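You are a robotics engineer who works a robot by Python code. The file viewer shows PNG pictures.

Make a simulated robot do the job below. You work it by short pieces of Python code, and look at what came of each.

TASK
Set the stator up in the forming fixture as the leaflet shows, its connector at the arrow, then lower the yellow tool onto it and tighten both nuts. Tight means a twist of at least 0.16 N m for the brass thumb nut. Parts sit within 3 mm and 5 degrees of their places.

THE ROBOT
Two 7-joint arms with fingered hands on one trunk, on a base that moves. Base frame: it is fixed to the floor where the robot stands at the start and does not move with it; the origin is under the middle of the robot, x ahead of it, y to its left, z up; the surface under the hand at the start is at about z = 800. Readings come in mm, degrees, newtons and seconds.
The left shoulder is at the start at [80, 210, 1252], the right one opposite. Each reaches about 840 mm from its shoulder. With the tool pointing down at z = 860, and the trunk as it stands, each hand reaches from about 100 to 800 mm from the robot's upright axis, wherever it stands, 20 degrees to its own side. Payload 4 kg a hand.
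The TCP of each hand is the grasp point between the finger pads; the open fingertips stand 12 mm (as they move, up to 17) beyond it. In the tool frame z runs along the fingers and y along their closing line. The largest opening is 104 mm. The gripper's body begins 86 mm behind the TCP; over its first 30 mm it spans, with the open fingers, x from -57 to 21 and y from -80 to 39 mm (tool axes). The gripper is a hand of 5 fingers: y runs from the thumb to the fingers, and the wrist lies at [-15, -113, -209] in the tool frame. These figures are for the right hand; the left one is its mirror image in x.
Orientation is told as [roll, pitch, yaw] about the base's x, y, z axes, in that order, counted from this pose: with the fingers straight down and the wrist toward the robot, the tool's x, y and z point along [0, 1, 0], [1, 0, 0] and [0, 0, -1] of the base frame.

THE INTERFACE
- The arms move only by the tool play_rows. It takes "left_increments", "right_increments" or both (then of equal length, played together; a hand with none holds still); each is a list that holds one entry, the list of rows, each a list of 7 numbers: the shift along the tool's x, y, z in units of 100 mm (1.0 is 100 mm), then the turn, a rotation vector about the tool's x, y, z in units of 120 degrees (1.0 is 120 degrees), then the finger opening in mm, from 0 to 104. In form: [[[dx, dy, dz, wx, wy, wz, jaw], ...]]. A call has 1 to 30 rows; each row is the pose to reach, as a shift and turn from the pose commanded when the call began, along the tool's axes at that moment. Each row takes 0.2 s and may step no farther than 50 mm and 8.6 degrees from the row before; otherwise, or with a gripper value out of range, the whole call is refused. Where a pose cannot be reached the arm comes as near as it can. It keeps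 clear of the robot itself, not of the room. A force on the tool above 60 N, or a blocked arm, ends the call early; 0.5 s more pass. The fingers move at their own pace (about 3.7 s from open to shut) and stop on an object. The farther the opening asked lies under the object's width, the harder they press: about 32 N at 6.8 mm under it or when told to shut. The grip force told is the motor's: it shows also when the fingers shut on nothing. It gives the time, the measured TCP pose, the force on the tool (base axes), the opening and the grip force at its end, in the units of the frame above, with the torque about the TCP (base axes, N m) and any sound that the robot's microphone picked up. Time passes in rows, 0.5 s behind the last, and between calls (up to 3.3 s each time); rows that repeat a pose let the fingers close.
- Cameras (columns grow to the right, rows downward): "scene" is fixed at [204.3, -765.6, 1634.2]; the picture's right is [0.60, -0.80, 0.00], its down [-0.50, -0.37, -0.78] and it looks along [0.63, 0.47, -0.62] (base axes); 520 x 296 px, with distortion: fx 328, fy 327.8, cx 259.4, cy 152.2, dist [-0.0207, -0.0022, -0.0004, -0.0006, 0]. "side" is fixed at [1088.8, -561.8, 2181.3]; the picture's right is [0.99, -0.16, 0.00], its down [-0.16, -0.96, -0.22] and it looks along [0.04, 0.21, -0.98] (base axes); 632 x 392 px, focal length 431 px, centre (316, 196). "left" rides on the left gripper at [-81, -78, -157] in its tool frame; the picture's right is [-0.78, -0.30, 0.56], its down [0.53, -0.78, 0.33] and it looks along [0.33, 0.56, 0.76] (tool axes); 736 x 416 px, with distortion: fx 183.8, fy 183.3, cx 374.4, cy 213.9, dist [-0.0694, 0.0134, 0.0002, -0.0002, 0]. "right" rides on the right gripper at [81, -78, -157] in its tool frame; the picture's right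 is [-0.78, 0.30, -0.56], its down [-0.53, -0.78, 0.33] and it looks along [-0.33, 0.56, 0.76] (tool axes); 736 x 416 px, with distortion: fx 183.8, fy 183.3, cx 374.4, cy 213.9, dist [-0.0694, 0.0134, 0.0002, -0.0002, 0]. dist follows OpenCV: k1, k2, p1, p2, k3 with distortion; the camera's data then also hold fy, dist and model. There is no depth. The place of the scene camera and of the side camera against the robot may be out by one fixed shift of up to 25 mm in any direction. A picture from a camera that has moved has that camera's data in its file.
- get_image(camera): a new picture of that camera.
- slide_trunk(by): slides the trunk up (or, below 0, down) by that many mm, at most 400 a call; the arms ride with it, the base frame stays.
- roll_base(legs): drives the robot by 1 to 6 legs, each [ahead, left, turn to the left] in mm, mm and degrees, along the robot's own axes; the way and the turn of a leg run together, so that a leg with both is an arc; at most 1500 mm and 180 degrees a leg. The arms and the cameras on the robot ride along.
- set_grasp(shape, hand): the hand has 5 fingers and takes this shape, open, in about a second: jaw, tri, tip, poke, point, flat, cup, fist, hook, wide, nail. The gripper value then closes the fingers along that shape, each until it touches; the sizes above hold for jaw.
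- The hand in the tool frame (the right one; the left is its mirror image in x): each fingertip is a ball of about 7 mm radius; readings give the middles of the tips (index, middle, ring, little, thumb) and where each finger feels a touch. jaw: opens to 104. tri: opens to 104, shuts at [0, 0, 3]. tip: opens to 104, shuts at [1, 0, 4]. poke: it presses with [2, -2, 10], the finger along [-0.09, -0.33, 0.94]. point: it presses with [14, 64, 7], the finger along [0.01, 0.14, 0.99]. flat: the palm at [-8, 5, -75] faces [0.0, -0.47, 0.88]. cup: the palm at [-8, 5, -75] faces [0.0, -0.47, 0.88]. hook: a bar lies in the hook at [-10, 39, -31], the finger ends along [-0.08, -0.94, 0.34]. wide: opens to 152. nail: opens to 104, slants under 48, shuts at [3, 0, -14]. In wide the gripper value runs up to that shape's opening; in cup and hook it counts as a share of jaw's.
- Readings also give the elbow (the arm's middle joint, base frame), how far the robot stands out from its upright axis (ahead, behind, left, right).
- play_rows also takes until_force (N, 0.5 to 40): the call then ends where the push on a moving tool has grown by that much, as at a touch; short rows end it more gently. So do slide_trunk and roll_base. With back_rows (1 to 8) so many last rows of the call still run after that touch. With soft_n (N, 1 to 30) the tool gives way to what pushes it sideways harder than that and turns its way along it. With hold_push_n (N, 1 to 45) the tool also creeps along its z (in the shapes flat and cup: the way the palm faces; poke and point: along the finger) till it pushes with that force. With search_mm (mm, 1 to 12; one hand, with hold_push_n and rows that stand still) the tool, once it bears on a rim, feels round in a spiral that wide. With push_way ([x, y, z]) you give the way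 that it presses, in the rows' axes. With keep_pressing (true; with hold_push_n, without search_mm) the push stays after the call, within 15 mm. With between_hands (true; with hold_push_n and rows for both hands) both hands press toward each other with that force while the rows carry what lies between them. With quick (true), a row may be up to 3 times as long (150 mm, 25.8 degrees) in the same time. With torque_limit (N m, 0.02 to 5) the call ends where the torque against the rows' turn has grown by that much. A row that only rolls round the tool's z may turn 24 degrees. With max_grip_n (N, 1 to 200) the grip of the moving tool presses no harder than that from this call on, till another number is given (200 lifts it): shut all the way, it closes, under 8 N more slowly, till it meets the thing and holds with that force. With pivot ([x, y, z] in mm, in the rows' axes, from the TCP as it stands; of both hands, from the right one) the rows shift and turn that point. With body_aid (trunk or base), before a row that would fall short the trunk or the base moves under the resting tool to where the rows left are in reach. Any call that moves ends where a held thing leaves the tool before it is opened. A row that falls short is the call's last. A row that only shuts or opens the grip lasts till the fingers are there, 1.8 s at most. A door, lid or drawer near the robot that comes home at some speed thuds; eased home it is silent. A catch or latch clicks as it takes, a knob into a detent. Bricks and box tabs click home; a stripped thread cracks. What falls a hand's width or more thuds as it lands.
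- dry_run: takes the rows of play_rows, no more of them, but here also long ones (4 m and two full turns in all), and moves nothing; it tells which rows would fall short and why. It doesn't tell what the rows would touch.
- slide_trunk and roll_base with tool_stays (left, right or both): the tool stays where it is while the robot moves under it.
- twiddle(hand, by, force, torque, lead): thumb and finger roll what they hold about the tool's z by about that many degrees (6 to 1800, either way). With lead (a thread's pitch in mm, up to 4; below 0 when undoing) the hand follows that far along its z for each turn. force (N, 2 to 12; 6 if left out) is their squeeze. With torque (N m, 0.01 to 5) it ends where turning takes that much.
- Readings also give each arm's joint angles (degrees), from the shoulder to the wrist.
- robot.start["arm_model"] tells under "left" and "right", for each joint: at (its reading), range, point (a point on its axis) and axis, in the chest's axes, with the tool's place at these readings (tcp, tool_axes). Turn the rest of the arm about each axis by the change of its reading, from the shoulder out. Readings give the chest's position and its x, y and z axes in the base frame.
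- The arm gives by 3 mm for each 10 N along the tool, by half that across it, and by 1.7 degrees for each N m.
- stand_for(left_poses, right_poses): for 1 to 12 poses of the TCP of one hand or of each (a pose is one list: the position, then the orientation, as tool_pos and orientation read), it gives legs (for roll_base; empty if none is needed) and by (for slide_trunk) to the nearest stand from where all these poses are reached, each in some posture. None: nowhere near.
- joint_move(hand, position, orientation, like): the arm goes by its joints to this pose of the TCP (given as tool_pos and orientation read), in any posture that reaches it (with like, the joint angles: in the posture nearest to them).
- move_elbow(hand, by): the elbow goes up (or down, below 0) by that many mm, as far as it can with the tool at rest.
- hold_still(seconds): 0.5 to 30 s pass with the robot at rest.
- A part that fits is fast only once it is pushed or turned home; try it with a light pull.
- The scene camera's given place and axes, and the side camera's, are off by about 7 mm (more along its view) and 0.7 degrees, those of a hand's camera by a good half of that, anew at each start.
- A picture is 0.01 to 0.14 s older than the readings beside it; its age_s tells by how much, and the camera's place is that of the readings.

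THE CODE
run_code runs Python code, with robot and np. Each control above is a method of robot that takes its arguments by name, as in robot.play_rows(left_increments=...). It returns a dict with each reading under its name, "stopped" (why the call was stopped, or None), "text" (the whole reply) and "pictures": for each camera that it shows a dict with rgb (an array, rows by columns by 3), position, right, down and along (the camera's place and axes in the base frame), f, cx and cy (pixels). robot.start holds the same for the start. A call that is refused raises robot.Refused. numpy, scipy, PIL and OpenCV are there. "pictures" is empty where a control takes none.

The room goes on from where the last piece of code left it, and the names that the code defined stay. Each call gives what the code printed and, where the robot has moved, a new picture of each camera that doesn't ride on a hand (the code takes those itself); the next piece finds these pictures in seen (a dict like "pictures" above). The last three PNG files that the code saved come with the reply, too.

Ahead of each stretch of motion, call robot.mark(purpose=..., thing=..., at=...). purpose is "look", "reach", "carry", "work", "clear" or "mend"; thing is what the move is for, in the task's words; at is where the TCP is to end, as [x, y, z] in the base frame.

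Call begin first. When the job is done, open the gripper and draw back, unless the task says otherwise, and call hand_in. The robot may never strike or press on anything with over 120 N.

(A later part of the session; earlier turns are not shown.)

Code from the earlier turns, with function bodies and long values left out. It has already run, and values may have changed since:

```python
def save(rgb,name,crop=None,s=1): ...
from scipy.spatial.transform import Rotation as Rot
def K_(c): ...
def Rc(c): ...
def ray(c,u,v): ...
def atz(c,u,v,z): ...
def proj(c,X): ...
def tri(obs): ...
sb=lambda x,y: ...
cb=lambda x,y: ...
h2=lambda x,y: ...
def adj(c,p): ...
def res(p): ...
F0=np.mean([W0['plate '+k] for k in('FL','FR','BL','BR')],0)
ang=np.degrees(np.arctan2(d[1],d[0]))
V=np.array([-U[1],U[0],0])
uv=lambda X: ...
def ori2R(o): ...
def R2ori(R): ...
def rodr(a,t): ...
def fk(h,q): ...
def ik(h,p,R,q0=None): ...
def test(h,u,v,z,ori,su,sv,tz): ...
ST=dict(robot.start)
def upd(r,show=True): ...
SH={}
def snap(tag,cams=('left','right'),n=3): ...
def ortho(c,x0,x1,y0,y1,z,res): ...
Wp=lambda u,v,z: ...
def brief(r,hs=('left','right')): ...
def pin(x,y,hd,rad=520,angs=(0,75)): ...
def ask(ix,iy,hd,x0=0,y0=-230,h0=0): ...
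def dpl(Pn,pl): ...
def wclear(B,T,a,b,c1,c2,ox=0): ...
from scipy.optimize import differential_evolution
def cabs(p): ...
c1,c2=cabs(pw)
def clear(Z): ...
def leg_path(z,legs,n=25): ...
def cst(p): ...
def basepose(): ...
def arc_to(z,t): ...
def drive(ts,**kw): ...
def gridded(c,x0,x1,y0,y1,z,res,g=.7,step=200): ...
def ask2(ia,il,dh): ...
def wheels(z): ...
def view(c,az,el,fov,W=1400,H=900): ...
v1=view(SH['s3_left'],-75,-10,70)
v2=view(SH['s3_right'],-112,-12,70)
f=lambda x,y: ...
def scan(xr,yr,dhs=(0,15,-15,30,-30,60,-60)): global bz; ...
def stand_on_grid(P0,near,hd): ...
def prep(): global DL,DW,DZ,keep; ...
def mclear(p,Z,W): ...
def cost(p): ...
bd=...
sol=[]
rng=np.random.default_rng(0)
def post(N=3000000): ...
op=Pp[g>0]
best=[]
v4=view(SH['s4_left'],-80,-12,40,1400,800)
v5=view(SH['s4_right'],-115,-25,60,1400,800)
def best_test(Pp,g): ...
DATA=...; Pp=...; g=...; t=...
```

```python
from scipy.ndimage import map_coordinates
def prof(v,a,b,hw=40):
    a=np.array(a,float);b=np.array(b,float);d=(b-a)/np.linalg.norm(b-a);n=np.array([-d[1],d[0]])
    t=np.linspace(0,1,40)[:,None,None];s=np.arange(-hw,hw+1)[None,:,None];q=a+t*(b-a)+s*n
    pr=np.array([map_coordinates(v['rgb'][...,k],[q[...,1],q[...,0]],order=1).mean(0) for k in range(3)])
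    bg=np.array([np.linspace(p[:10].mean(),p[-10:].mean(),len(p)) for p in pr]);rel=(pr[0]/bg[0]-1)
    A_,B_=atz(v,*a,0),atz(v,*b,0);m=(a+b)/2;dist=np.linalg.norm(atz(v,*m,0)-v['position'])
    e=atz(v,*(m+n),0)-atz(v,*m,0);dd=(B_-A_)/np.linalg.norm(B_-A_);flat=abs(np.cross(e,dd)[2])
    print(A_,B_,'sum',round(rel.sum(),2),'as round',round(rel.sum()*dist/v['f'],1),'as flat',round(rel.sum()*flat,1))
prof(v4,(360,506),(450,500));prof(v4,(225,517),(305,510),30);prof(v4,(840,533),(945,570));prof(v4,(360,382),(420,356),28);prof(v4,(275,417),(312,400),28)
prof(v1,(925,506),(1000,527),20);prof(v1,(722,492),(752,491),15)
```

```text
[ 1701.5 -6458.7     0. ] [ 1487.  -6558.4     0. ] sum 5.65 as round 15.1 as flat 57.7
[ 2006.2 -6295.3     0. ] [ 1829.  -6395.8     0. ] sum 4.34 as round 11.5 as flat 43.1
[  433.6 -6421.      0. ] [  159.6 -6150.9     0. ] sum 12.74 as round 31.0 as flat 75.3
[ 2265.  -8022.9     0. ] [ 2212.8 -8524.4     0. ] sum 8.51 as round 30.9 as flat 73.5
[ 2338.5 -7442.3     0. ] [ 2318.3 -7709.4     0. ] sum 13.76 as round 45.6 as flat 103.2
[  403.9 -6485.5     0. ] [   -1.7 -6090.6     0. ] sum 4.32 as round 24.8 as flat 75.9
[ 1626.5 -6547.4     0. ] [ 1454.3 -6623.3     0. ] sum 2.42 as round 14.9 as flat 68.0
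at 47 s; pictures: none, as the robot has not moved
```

```python
from scipy.spatial.transform import Slerp
CMD={};JAW={'left':104.,'right':104.}
def meas(h): return np.array(ST[h+'_tool_pos'],float),ori2R(ST[h+'_orientation'])
def sync(*hs):
    for h in hs or('left','right'):CMD[h]=meas(h)
def dense(h,wps,blend):
    p0,Ra=CMD[h];Ps=[p0];Rs=[Ra];Js=[JAW[h]]
    for w in wps:
        Ps.append(np.array(w[0],float) if w[0] is not None else Ps[-1])
        R=w[1] if len(w)>1 else None
        Rs.append(Rs[-1] if R is None else(np.array(R) if np.ndim(R)==2 else ori2R(R)))
        Js.append(w[2] if len(w)>2 and w[2] is not None else Js[-1])
    Ps=np.array(Ps);n=len(Ps)-1;sl=Slerp(np.arange(n+1),Rot.from_matrix(Rs));t=np.linspace(0,n,200*n+1)
    X=np.c_[[np.interp(t,np.arange(n+1),Ps[:,k]) for k in range(3)]].T
    L=np.linalg.norm(np.diff(Ps,axis=0),axis=1)+1e-9;bl=np.broadcast_to(blend,max(n-1,1))
    for i in range(1,n):
        a=min(.5,bl[i-1]/L[i-1]);b=min(.5,bl[i-1]/L[i])
        if a+b<1e-6:continue
        m=(t>i-a)&(t<i+b);s=np.where(t[m]<i,.5-(i-t[m])/a/2,.5+(t[m]-i)/b/2)[:,None]
        X[m]=(1-s)**2*(Ps[i]+a*(Ps[i-1]-Ps[i]))+2*s*(1-s)*Ps[i]+s**2*(Ps[i]+b*(Ps[i+1]-Ps[i]))
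    return X,sl(t),np.interp(t,np.arange(n+1),Js)
def plan(spec,v=42,w=8,blend=60,n=None,ease=(2,3),hold=0,jv=12):
    D={};N=1
    for h,wps in spec.items():
        X,Rr,J=dense(h,wps,blend)
        c=np.maximum(np.linalg.norm(np.diff(X,axis=0),axis=1)/v,np.degrees((Rr[1:]*Rr[:-1].inv()).magnitude())/w)
        c=np.maximum(c,np.abs(np.diff(J))/jv)+1e-9
        s=np.r_[0,np.cumsum(c)];D[h]=(X,Rr,J,s)
    tot=max(d[3][-1] for d in D.values())
    def prof_(N):
        i=np.arange(N);return np.minimum(1,np.minimum((i+1)/(ease[0]+1),(N-i)/(ease[1]+1)))
    while prof_(N).sum()<tot:N+=1
    if n:N=max(N,n)
    f=np.cumsum(prof_(N));f/=f[-1];out={}
    for h,(X,Rr,J,s) in D.items():
        q=np.minimum(f*s[-1],s[-1]);Xs=np.c_[[np.interp(q,s,X[:,k]) for k in range(3)]].T
        out[h]=list(zip(Xs,Slerp(s,Rr)(q).as_matrix(),np.interp(q,s,J)));out[h]+=[out[h][-1]]*hold
    return out
def torows(h,poses):
    p0,Ra=CMD[h]
    return [[[float(x) for x in np.r_[Ra.T@(p-p0)/100,np.degrees(Rot.from_matrix(Ra.T@R).as_rotvec())/120,j]] for p,R,j in poses]]
def go(spec,v=42,w=8,blend=60,n=None,ease=(2,3),hold=0,jv=12,dry=False,**kw):
    pl=plan(spec,v,w,blend,n,ease,hold,jv);N=len(next(iter(pl.values())))
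    if dry:
        idx=np.unique(np.linspace(0,N-1,min(N,30)).round().astype(int))
        r=robot.dry_run(**{h+'_increments':torows(h,[pl[h][i] for i in idx]) for h in pl});print('dry',N,r['text']);return r
    k=int(np.ceil(N/30));cuts=np.linspace(0,N,k+1).round().astype(int)
    for a,b in zip(cuts[:-1],cuts[1:]):
        r=robot.play_rows(**{h+'_increments':torows(h,pl[h][a:b]) for h in pl},**kw);upd(r,False)
        for h in pl:CMD[h]=pl[h][b-1][:2];JAW[h]=float(pl[h][b-1][2])
        off=[h for h in pl if np.linalg.norm(meas(h)[0]-CMD[h][0])>12]
        if r['stopped'] or off or 'hold_push_n' in kw or 'soft_n' in kw:sync(*pl)
        if r['stopped'] or off:print('ENDED EARLY/OFF',off);break
    brief(r,tuple(pl));return r
def Rz(a):return Rot.from_euler('z',a,degrees=True).as_matrix()
def rel(p,o):
    b=basepose();return Rz(b[2])@np.array(p,float)+[b[0],b[1],0],Rz(b[2])@ori2R(o)
prep();s=differential_evolution(cost,bd,seed=0,maxiter=150,popsize=10,tol=1e-3);pm=s.x;print(pm,s.fun)
def clear2(Z):
    W=np.array([wheels(z) for z in Z]);m=mclear(pm,Z,W);w2=dpl(W.reshape(-1,2),np.vstack([[[255,-95]],c2[1:]])).reshape(-1,4).min(1)-46
    c=clear(Z);return np.c_[np.minimum(m[:,0],w2),m[:,1:],c[:,2],c[:,3]+20]
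def via(ts,n=6):
    z=basepose();legs=[]
    for t in ts:legs.append(arc_to(z,t));z=np.array(t,float)
    return leg_path(basepose(),legs,n)
def cst(p):
    Z=via([[85,-75,-34]]+[list(q) for q in p.reshape(-1,3)]+[[-375,50,-12]],10);c=clear2(Z)[10:];c[:,1:3]+=10;m=c.min(1)
    return np.log(np.exp(-np.minimum(m,40)/4).sum())*4+.01*np.abs(np.diff(Z,axis=0)).sum()
s=differential_evolution(cst,[(-150,0),(-150,0),(0,50),(-280,-150),(-60,40),(10,50),(-280,-150),(-60,40),(-60,0),(-340,-220),(-20,60),(-60,-10)],seed=1,maxiter=80,popsize=8,tol=1e-2,polish=False)
TS=[[85,-75,-34]]+[list(q) for q in s.x.reshape(-1,3)]+[[-375,50,-12]];Z=via(TS,4);print(np.array(TS));print(np.c_[Z,clear2(Z)].round())
sync();go({'left':[rel([280,20,900],[0,0,-45])]},dry=True);
```

```text
[-462.9 -224.8 -501.9  315.1 -449.   -41.9   45.5 -472.7  311.6  215.9  -94.8] 19.916361733518848
[[  85.   -75.   -34. ]
 [ -81.9  -36.4   33.3]
 [-279.9   22.    33. ]
 [-179.9  -16.7  -52.1]
 [-339.4   24.4  -48.2]
 [-375.    50.   -12. ]]
[[ 188. -102.  -73.   50.  391.  535.   95.   69.   70.]
 [ 156.  -85.  -60.   19.  363.  498.   82.  103.   57.]
 [ 121.  -76.  -47.   17.  331.  464.   78.  139.   55.]
 [  85.  -75.  -34.   22.  296.  432.   81.  175.   65.]
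 [  49.  -47.  -17.   48.  270.  387.   57.  214.   54.]
 [   7.  -30.   -0.   47.  236.  343.   46.  258.   36.]
 [ -38.  -27.   16.   38.  197.  304.   48.  304.   23.]
 [ -83.  -36.   33.   20.  152.  275.   63.  346.   29.]
 [-132.  -22.   33.   57.  116.  228.   55.  397.   19.]
 [-182.   -7.   33.   20.   84.  182.   46.  448.   19.]
 [-231.    8.   33.   14.   56.  138.   38.  499.   27.]
 [-281.   22.   33.   44.   35.   95.   29.  550.   43.]
 [-252.   28.   12.    6.   57.  109.   20.  522.   21.]
 [-223.   22.  -10.   17.   73.  132.   22.  493.   10.]
 [-198.    7.  -31.    6.   80.  161.   35.  466.   12.]
 [-180.  -17.  -52.   28.   79.  190.   56.  445.   27.]
 [-220.   -5.  -51.   18.   55.  155.   49.  486.   32.]
 [-260.    5.  -50.   22.   35.  121.   44.  527.   44.]
 [-300.   15.  -49.   46.   18.   90.   39.  568.   61.]
 [-340.   24.  -48.   64.    6.   61.   35.  609.   82.]
 [-347.   33.  -39.   71.   11.   50.   27.  617.   82.]
 [-356.   40.  -30.   51.   14.   40.   21.  626.   84.]
 [-365.   46.  -21.   35.   16.   30.   16.  637.   88.]
 [-375.   50.  -12.   44.   16.   22.   14.  647.   93.]]
dry 11 every row is in reach
left fingertips at the last pose, as now bent (base frame): [[211.0, -443.0, 899.0], [224.0, -455.0, 898.0], [236.0, -467.0, 902.0], [249.0, -475.0, 921.0], [292.0, -359.0, 900.0]]
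at 47 s; pictures: scene, side
```

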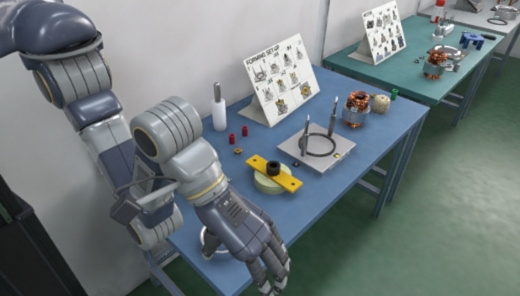

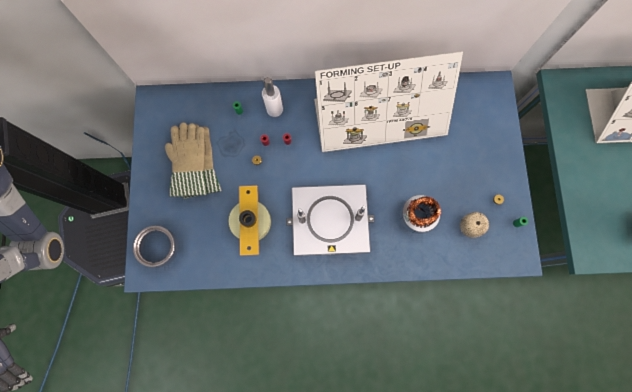

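```python
robot.mark(purpose='mend',thing='way round the floor cables to the bench front',at=[140,135,900])
r=go({'left':[rel([280,20,900],[0,0,-45])]});print(ST['stands out'],ST['left_joint angles'])
def armpts(h):
    p,R,ps=fk(h,np.array(ST[h+'_joint angles']));return np.array([ps[1],ps[3],ps[5],p+R@[0,70,0],p+R@[58 if h=='left' else -58,60,-20],p+R@[0,-68,0]])
for hd in(0,20,35,45):
    n=np.array([np.cos(np.radians(83-hd)),np.sin(np.radians(83-hd)),0]);print(hd,armpts('left')@n+[75,65,55,0,0,0],armpts('right')@n+[75,65,55,0,0,0])
```

```text
t 50.6 stopped: None base [216.8, -130.2, -85.8] chest [215.3, -128.9, 1351.8]
left [252.0, -403.3, 902.5] [0.0, 0.0, -130.8] F [-0.3, -0.5, 0.2] T [0.0, -0.01, 0.0] open 103.7 grip 0.2
  > left joints allow a turn about the tool's z of: [100.0, -80.0]
  > stops so far: 3
[591.0, 270.0, 335.0, 402.0] [-23.8, -23.8, -9.7, 114.7, 5.0, -55.3, -14.9]
0 [293.6 326.9 188.7   9.6  61.5  94.2] [-123.3 -237.4 -200.  -217.9 -276.7 -234.6]
20 [297.6 283.4 245.5 120.3 178.6 162.5] [ -76.6 -111.7  -37.6    4.1  -52.1  -58.5]
35 [283.  233.1 273.3 194.5 252.9 201.3] [-29.1  -2.5  92.8 171.8 122.   79.5]
45 [265.2 193.  283.6 236.9 293.2 219.6] [  6.6  73.3 178.8 277.8 234.1 169.1]
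at 51 s; pictures: scene, side
```

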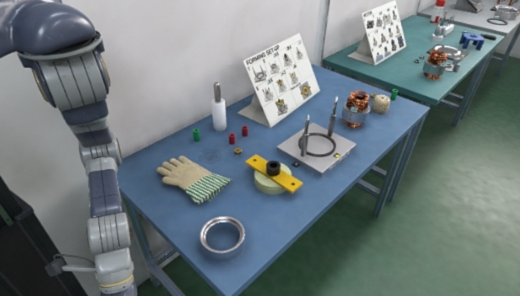

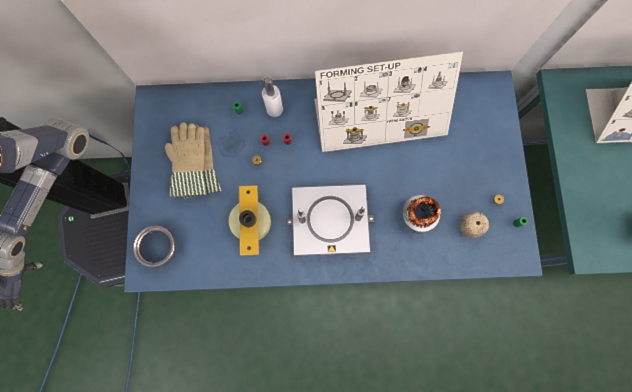

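```python
sync();tgt={'left':[rel([195,85,595],[0,0,-60])]};d=go(tgt,dry=True)
if d['text'].startswith('every'):
    r=go(tgt);print(ST['stands out'],ST['left_joint angles']);mx=0
    for hd in(-55,-30,0,20,35):
        n=np.array([np.cos(np.radians(83-hd)),np.sin(np.radians(83-hd)),0]);e=armpts('left')@n+[75,65,55,0,0,0];print(hd,e);mx=max(mx,e.max())
    if mx<312:
        r=drive([[150,-72,-60],[70,-62,-30],[-70,-42,30]])
        DATA+=scan((-600,-100),(-45,62),(0,15,-15,30,-30,-60))
        snap('s5',('left','right'),4);save(SH['s5_left']['rgb'],'a.png',None,1.5)
```

```text
dry 11 every row is in reach
left fingertips at the last pose, as now bent (base frame): [[264.0, -342.0, 591.0], [273.0, -356.0, 590.0], [281.0, -371.0, 594.0], [292.0, -382.0, 613.0], [364.0, -281.0, 592.0]]
t 53.9 stopped: None base [216.8, -130.2, -85.8] chest [215.6, -129.2, 1351.8]
left [314.4, -312.2, 593.7] [-0.1, -0.2, -146.0] F [0.1, -0.3, -0.1] T [0.02, 0.02, 0.0] open 103.7 grip 0.1
  > left joints allow a turn about the tool's z of: [0.0, -70.0]
  > stops so far: 3
[591.0, 270.0, 379.0, 401.0] [-107.5, -18.1, 22.4, 38.1, 38.9, 15.7, -12.8]
-55 [ 159.   201.2   76.5 -150.  -158.3  -18.8]
-30 [239.  317.7 176.2 -64.4 -47.4  72.6]
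0 [293.5 393.8 264.5  52.6  95.5 163.1]
20 [297.6 395.8 293.1 124.7 178.8 200.2]
35 [283.  371.  295.7 169.3 227.5 212.3]
at 54 s; pictures: scene, side
```

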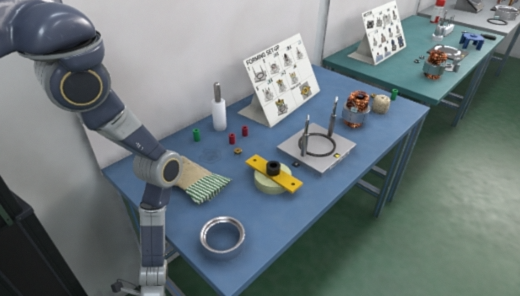

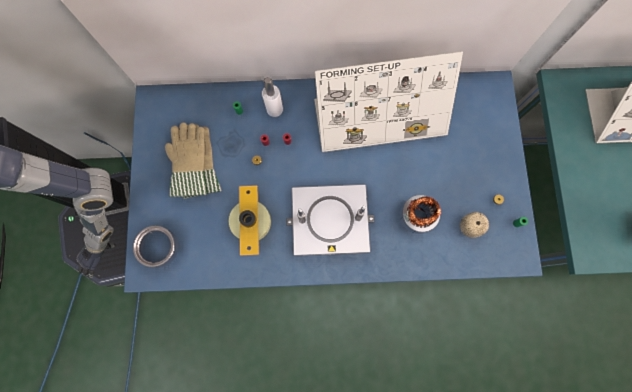

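```python
def ext(q):
    p,R,ps=fk('left',q);Pn=np.array([ps[3],ps[5],p+R@[0,70,0],p+R@[58,60,-20],p+R@[0,-68,0],p+R@[-81,-78,-157]])
    return np.array([(Pn@np.array([np.cos(np.radians(83-hd)),np.sin(np.radians(83-hd)),0])+[60,55,0,0,0,30]) for hd in(-55,-30,0,20,38)]),p,R
qq=np.array([0,-14,0,36,0,-12,0.])
for q5 in(-40,0,40):
    qq[4]=q5;e,p,R=ext(qq);print(q5,e.max(0),p,R2ori(R))
```

```text
-40 [267.3 295.7 288.9 339.6 289.1 193.7] [ 133.1  252.5 -790.8] [ 16.3  30.6 -29.4]
0 [267.3 295.7 269.9 311.  202.8 199.4] [ 123.9  195.4 -794.5] [-0.  26.8 -0. ]
40 [267.3 295.7 267.3 277.  153.  250.8] [ 150.9  145.2 -783.5] [-16.4  30.6  29.3]
at 54 s; pictures: none, as the robot has not moved
```

```python
qq=np.array([0,-18,0,42,40,-16,0.]);e,p,R=ext(qq);print(e.max(0),p)
ca=np.array(ST['chest axes']).T;pw_=ca@p+ST['chest position'];Rw=ca@R
r=brief(robot.joint_move(hand='left',position=[float(x) for x in pw_],orientation=[float(x) for x in R2ori(Rw)],like=[float(x) for x in qq]),('left',))
print(ST['stands out'],ST['left_joint angles']);e,p,R=ext(np.array(ST['left_joint angles']));print(e.max(0))
if e.max()<312:
    r=drive([[150,-72,-60],[70,-62,-30],[-70,-42,30]])
    DATA+=scan((-600,-100),(-45,62),(0,15,-15,30,-30,-60))
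```

```text
[267.3 291.  247.3 259.  136.6 240. ] [ 135.   135.3 -769.4]
t 57.8 stopped: None base [216.8, -130.2, -85.8] chest [215.3, -128.6, 1351.9]
left [360.3, -253.4, 582.4] [-18.3, 32.9, -58.7] F [0.3, 0.2, 0.2] T [-0.01, -0.01, 0.02] open 103.7 grip 0.1
  > stops so far: 3
[591.0, 270.0, 274.0, 402.0] [-0.5, -18.2, 0.8, 42.1, 41.7, -16.2, -1.8]
[268.3 292.6 247.7 260.  137.1 240.8]
t 63.8 stopped: None base [-73.4, -43.1, 29.8] chest [-70.9, -41.3, 1351.3]
left [-23.4, 143.8, 583.0] [-18.3, 32.9, 57.3] F [0.2, -0.4, -0.3] T [-0.01, 0.03, 0.03] open 103.7 grip 0.1
right [519.5, -38.0, 1227.4] [0.1, 0.2, 30.0] F [0.2, -0.3, 1.5] T [0.0, -0.03, 0.0] open 103.5 grip 0.0
  > stops so far: 3
base [-73.9 -43.1  30. ]
[-511.  -36.] []
[-549.   29.] [0, 15, 30, 45]
[-446.    2.] []
[-344.  -26.] []
[-381.   39.] [-30, 0, 45, 60]
[-279.   12.] [15, 30, 45]
[-176.  -16.] [-30, 30, 45, 60]
[-214.   49.] []
[-111.   22.] []
at 64 s; pictures: scene, side
```

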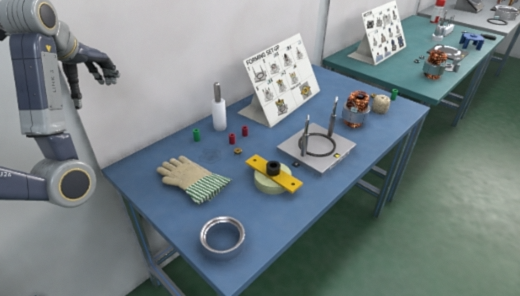

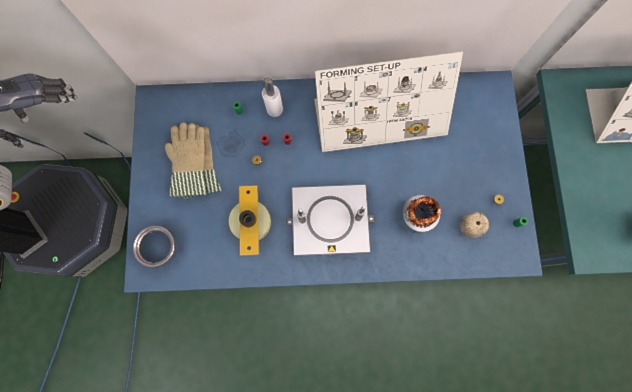

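```python
def drv(ts,**kw):
    z=basepose();legs=[]
    for t in ts:legs.append(arc_to(z,t));z=np.array(t,float)
    r=robot.roll_base(legs=legs,**kw);upd(r,False);print('t',r['time_s'],'base',basepose(),r['robot x, y, heading'],r['stopped']);return r['stopped'] is None
robot.mark(purpose='mend',thing='way round the floor cables to the bench front',at=[-255,175,583])
for ts in([[-180,-18,38],[-280,16,35]],[[-272,18,16],[-241,10,0]],[[-205,-2,-15],[-180,-10,-32],[-190,-8,-54]],[[-325,28,-52],[-385,55,-5]]):
    print('model clearance',clear2(via(ts,10)).min(0))
    if not drv(ts):break
```

```text
model clearance [ 15.5  30.4 100.4  35.6 347.5  24.8]
t 66.4 base [-284.1   12.7   35.2] [-284.1, 14.8, 35.1] None
model clearance [ 11.4  26.6 100.8  32.7 509.1  29.6]
t 69.2 base [-239.3   11.5    0.2] [-239.6, 12.4, -0.1] None
model clearance [  7.7  55.1 132.5  35.6 446.1  20.2]
t 72.8 base [-188.9   -5.4  -54.4] [-190.0, -4.7, -54.6] None
model clearance [ 20.4  16.   13.2   9.4 469.4  21.5]
t 76.4 base [-386.9   54.1   -4.2] [-385.4, 56.0, -4.1] None
at 76 s; pictures: scene, side
```

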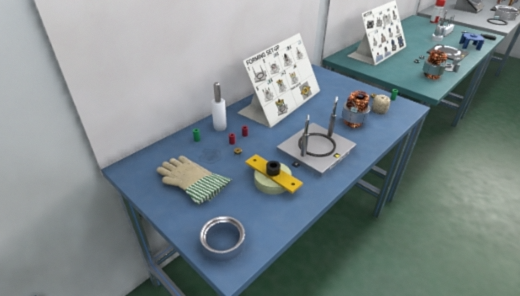

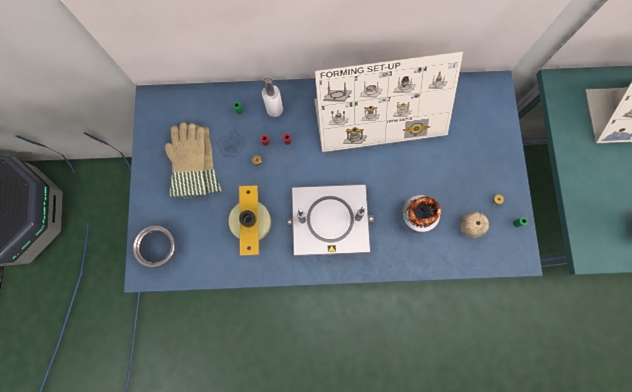

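```python
DATA+=scan((-620,-400),(20,75),(0,15,-15))
Pp,g=post(8000000);op=Pp[g>0].mean(0);mid=(op[:2]+op[2:])/2;nn=(op[2:]-op[:2]);nn/=np.linalg.norm(nn);tt=np.array([-nn[1],nn[0]]);print(mid,tt,'off line',(basepose()[:2]-mid)@nn)
e=mid+tt*75
robot.mark(purpose='mend',thing='way round the floor cables to the bench front',at=[-410,165,583])
drv([[e[0],e[1],basepose()[2]]])
```

```text
[-611.   70.] []
[-536.   65.] []
[-462.   59.] []
4595 gap pct [-6.  -2.5  1.7  4.8  6.8] P(open) 0.7475516866158868 [-449.7 -226.8 -500.7  316.1] [6.9 1.9 9.  2.1]
[-475.3   44.7] [-1.  -0.1] off line 0.9721121613571145
t 78.5 base [-548.2   38.6   -4.2] [-543.9, 39.6, -4.3] None
at 78 s; pictures: scene, side
```

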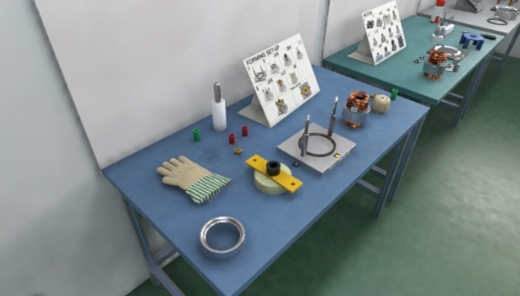

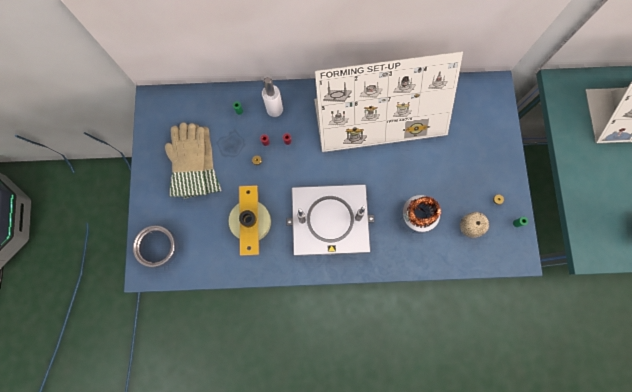

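```python
robot.mark(purpose='mend',thing='way round the machine to the bench front',at=[-1390,-1150,583])
ok=drv([[-556,37,45],[-740,25,45]])
if ok:
    z=basepose();pth=via([[-950,-200,0],[-1400,-700,-100]],4);print(pth)
    ok=drv([[-950,-200,0],[-1400,-700,-100]])
snap('s6',('left','right'),3)
save(SH['s6_right']['rgb']*1.0,'a.png',None,1.5)
save(gridded(SH['s6_right'],-3800,0,-6000,0,0,7,step=500),'b.png')
```

```text
t 82.8 base [-742.1   20.1   44.7] [-738.9, 24.1, 44.6] None
[[ -776.9   -49.3    33.5]
 [ -824.4  -110.7    22.3]
 [ -883.   -161.7    11.2]
 [ -950.3  -200.3    -0. ]
 [ -965.3  -391.3   -25. ]
 [-1059.6  -558.1   -50. ]
 [-1215.6  -669.4   -75. ]
 [-1403.9  -704.3  -100. ]]
t 89.5 base [-1376.2  -699.6   -97.5] [-1381.8, -701.3, -97.5] None
at 90 s; pictures: scene, side, a.png, b.png
```

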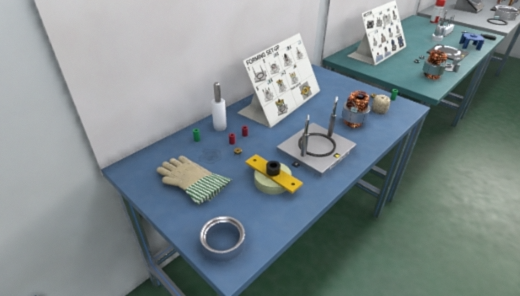

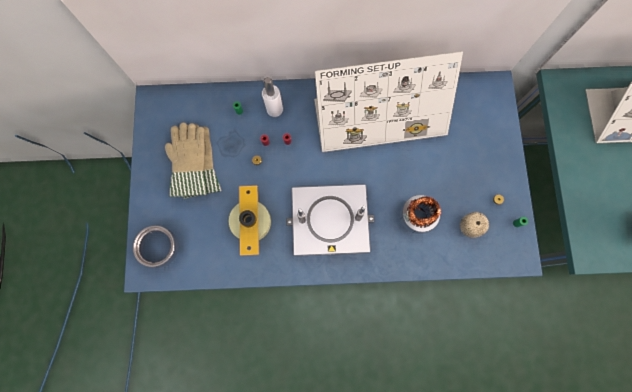

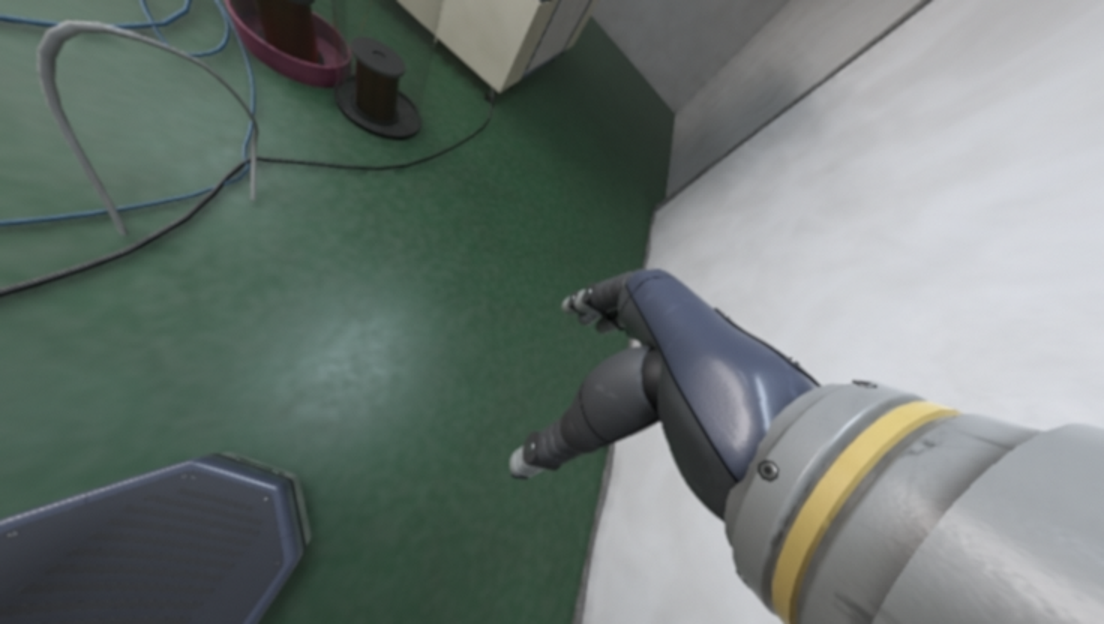

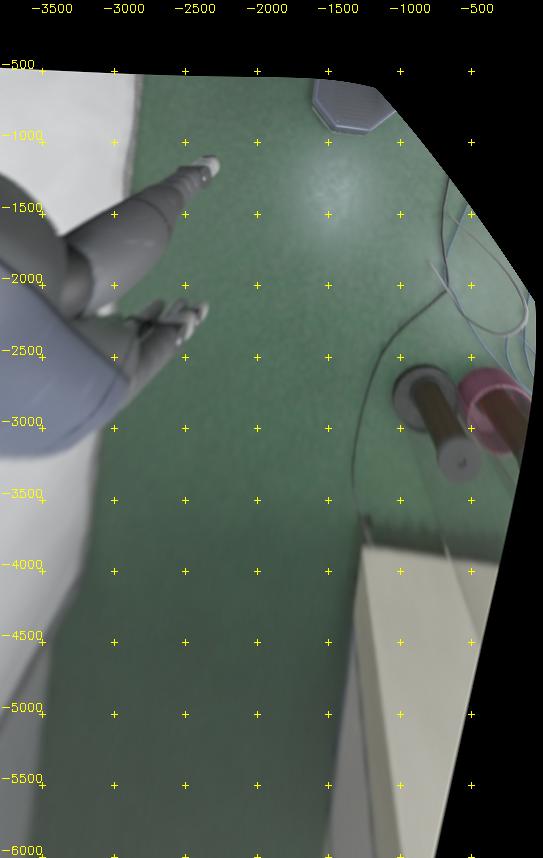

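```python
def jmove(h,q):
    p,R,_=fk(h,np.array(q,float));ca=np.array(ST['chest axes']).T
    r=brief(robot.joint_move(hand=h,position=[float(x) for x in ca@p+ST['chest position']],orientation=[float(x) for x in R2ori(ca@R)],like=[float(x) for x in q]),(h,));sync();return r
robot.mark(purpose='mend',thing='way round the machine to the bench front',at=[-1750,-5900,1140])
jmove('left',[-8,30,1,115,-5,-108,3])
ok=drv([[-1750,-2000,-97],[-2100,-3350,-97],[-2250,-4700,-90],[-2200,-5800,-20]])
snap('s7',('left','right'),3)
save(255*(SH['s7_right']['rgb']/255)**.7,'a.png',None,1.5)
save(np.hstack([gridded(SH[k],-2500,2000,-8500,-4000,0,7,step=500) for k in('s7_left','s7_right')]),'b.png')
```

```text
t 92.7 stopped: None base [-1381.8, -701.3, -97.5] chest [-1378.8, -703.2, 1352.0]
left [-1280.4, -1196.2, 1130.5] [0.2, -0.1, -98.3] F [1.4, 0.5, 1.0] T [-0.03, 0.02, -0.03] open 103.7 grip 0.2
  > stops so far: 3
t 127.8 base [-2125.2 -5678.3   -22.7] [-2122.0, -5677.1, -22.6] stopped in leg 4: the robot was blocked (the scanner: something stands in an arm's way); the commanded pose is now the measured one
at 128 s; pictures: scene, side, a.png, b.png
```

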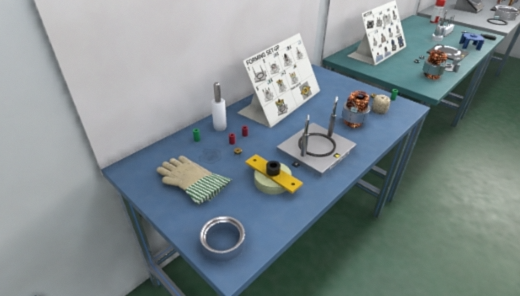

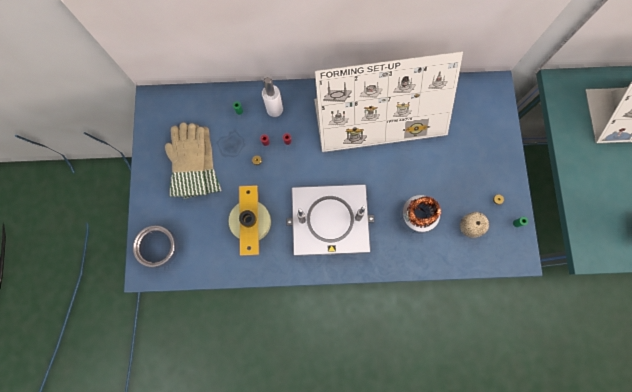

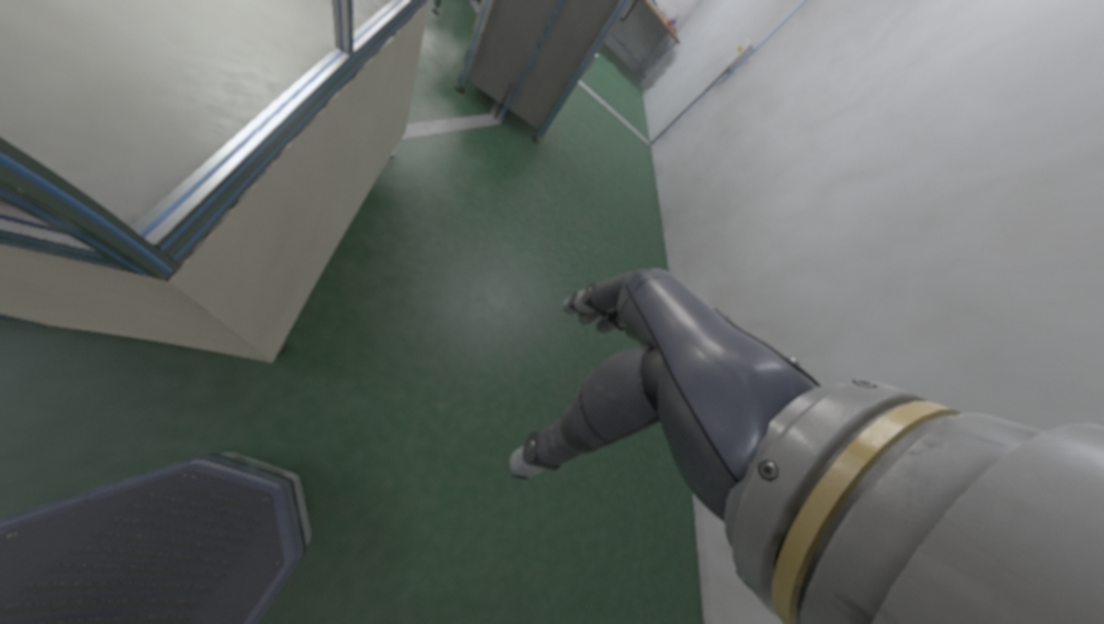

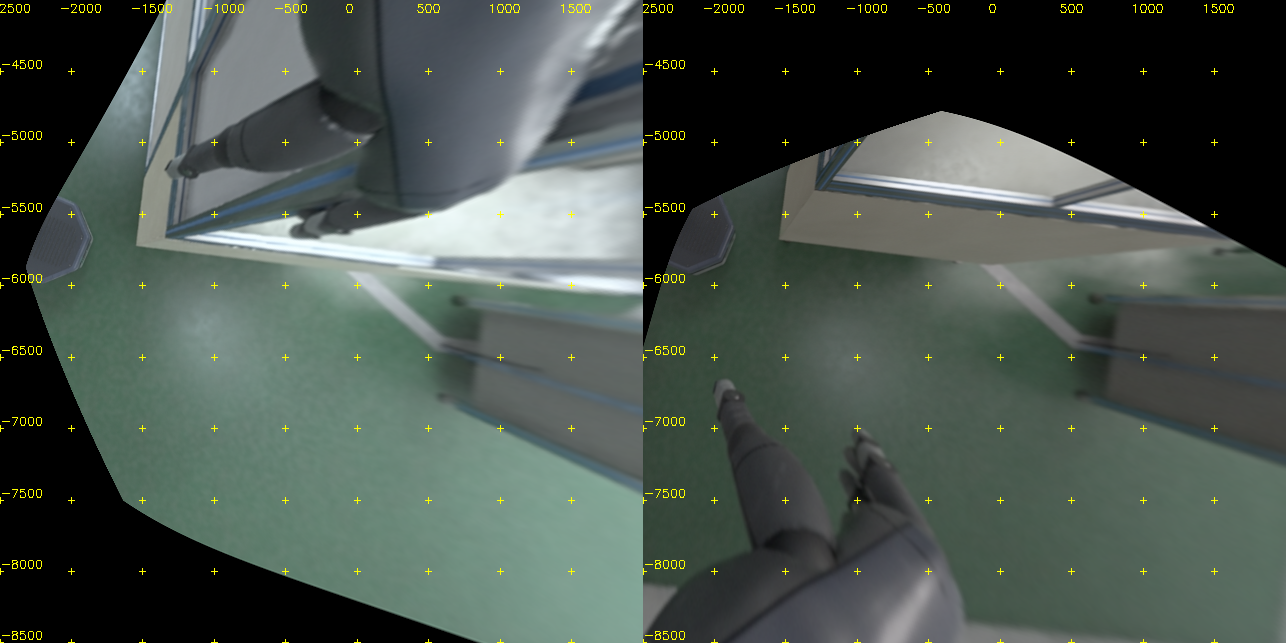

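```python
print(ST['left_ft_force'],ST['left_tool_pos'],ST['text'].split('\n')[-3:])
robot.mark(purpose='mend',thing='way round the machine to the bench front',at=[-330,-6300,1130])
ok=drv([[-2250,-6250,-22],[-1500,-6500,-7]])
if ok:ok=drv([[-700,-6680,25]])
snap('s8',('left','right'),3)
save(np.hstack([gridded(SH[k],-1500,1500,-7500,-4000,0,5,step=500) for k in('s8_left','s8_right')]),'b.png')
save(255*(SH['s8_left']['rgb']/255)**.7,'a.png',None,1.5)
_=scan((-50,350),(-6300,-6100),(30,60))
```

```text
[-3.1, 0.6, 0.1] [-1620.7, -5715.3, 1130.6] ['chest axes: [[0.9225, -0.3859, -0.0023], [0.3859, 0.9225, 0.0007], [0.0018, -0.0015, 1.0]]', 'stops so far: 4', "stopped in leg 4: the robot was blocked (the scanner: something stands in an arm's way); the commanded pose is now the measured one"]
t 136.3 base [-1498.5 -6510.9    -7.4] [-1497.8, -6514.4, -7.4] None
t 141.4 base [ -702.3 -6681.9    25. ] [-700.3, -6679.5, 24.9] None
Traceback (most recent call last):
  File "code39", line 9, in <module>
    _=scan((-50,350),(-6300,-6100),(30,60))
  File "code23", line 11, in scan
    for dh in dhs:q[(ia,il,dh)]=ask2(ia,il,dh)
                                ~~~~^^^^^^^^^^
  File "code17", line 5, in ask2
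    r=pin(x-150*np.cos(np.radians(hd)),y-150*np.sin(np.radians(hd)),hd,670);L=r['legs']
  File "code9", line 8, in pin
    r=robot.stand_for(left_poses=L,right_poses=Rr);return r
Refused: -5656.365419824514 is not a number from -5000 to 5000
at 141 s; pictures: scene, side, b.png, a.png
```

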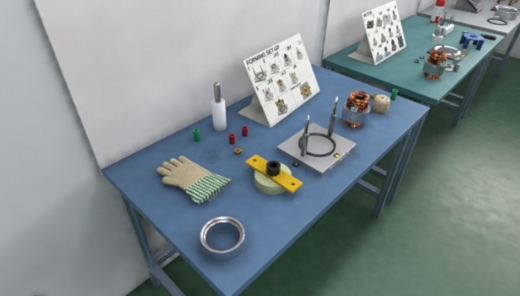

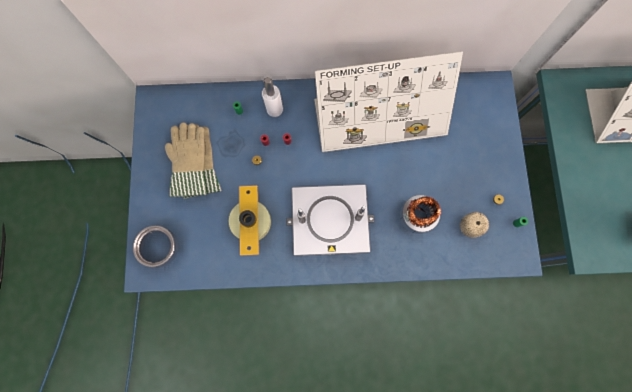

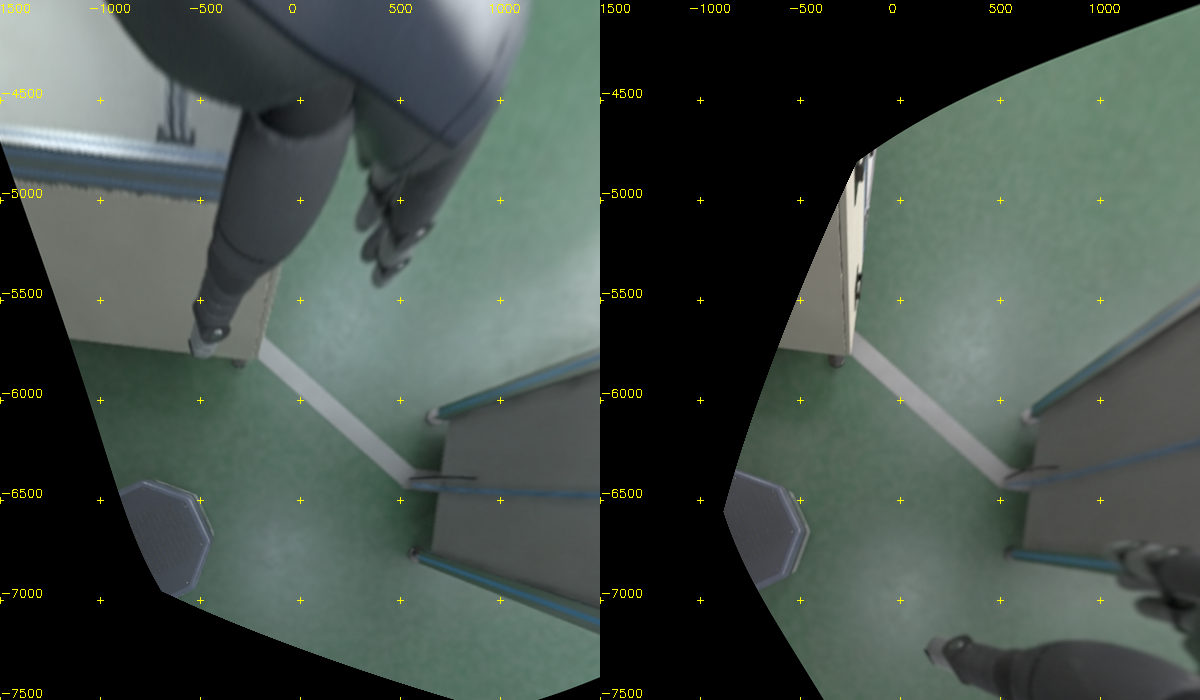

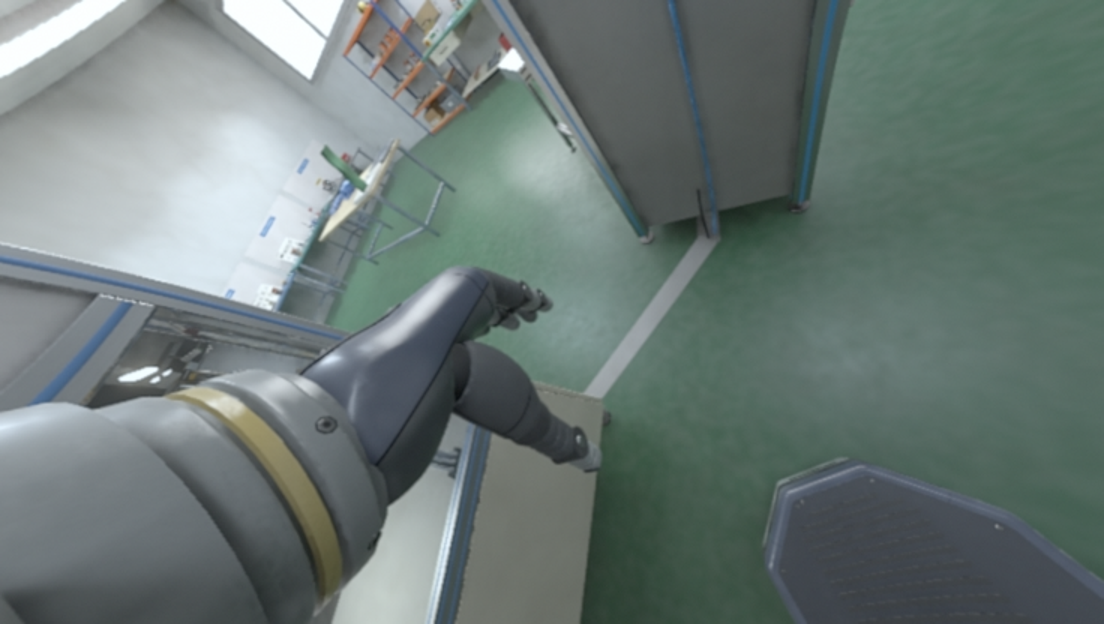

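```python
robot.mark(purpose='mend',thing='way round the machine to the bench front',at=[250,-4800,1130])
ok=drv([[-10,-6620,77]])
if ok:ok=drv([[290,-5300,77]])
snap('s9',('left','right'),3)
save(np.hstack([gridded(SH[k],-1000,3000,-6500,0,0,9,step=500) for k in('s9_left','s9_right')]),'b.png')
```

```text
t 145.5 base [  -11.3 -6634.6    74.7] [-7.0, -6631.0, 74.7] None
t 153.5 base [  323.3 -5321.8    74. ] [324.1, -5324.2, 74.0] None
at 154 s; pictures: scene, side, b.png
```

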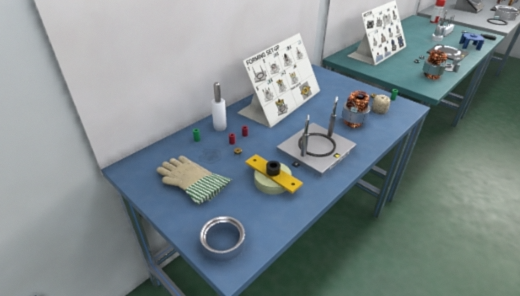

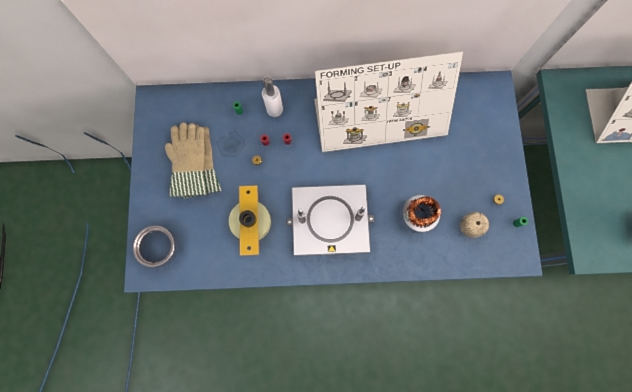

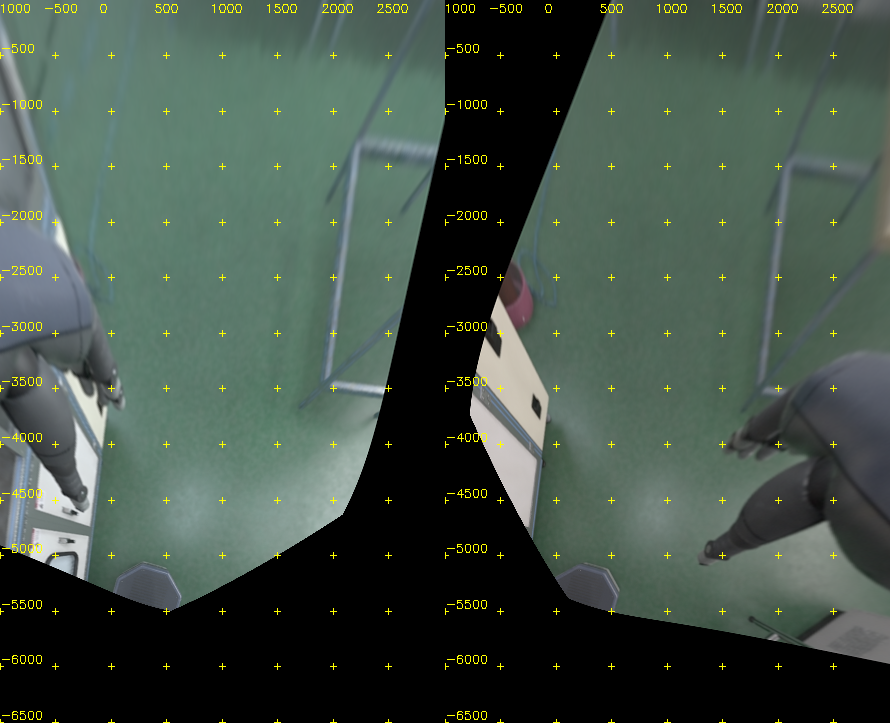

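```python
HD=90+ang
robot.mark(purpose='reach',thing='the bench front, at the forming fixture',at=[float(x) for x in Wp(-180,-130,1130)])
ok=drv([[630,-3950,81],[850,-2600,83]])
if ok:ok=drv([list(Wp(-20,-950,0)[:2])+[HD]])
snap('t0',('left','right'),4)
if ok:ok=drv([list(Wp(-20,-600,0)[:2])+[HD]])
snap('t1',('left','right','side','scene'),6)
save(SH['t1_left']['rgb'],'a.png',None,2);save(SH['t1_right']['rgb'],'b.png',None,2)
print(robot.stand_for(left_poses=[list(Wp(-291,387,835))+[0,0,HD],list(Wp(-171,381,990))+[0,0,HD]],right_poses=[list(Wp(593,-32,835))+[0,0,HD-40]])['text'])
```

```text
t 170.9 base [  897.2 -2546.5    81.9] [897.1, -2545.3, 81.7] None
t 178.9 base [ 1036.4 -1269.6    81.8] [1035.8, -1270.4, 82.0] None
t 181.7 base [1061.5 -935.    83.3] [1058.6, -935.3, 83.1] None
legs: [[375.0, 0.0, 0.0]]
by: -100.0
at 182 s; pictures: scene, side, a.png, b.png
```

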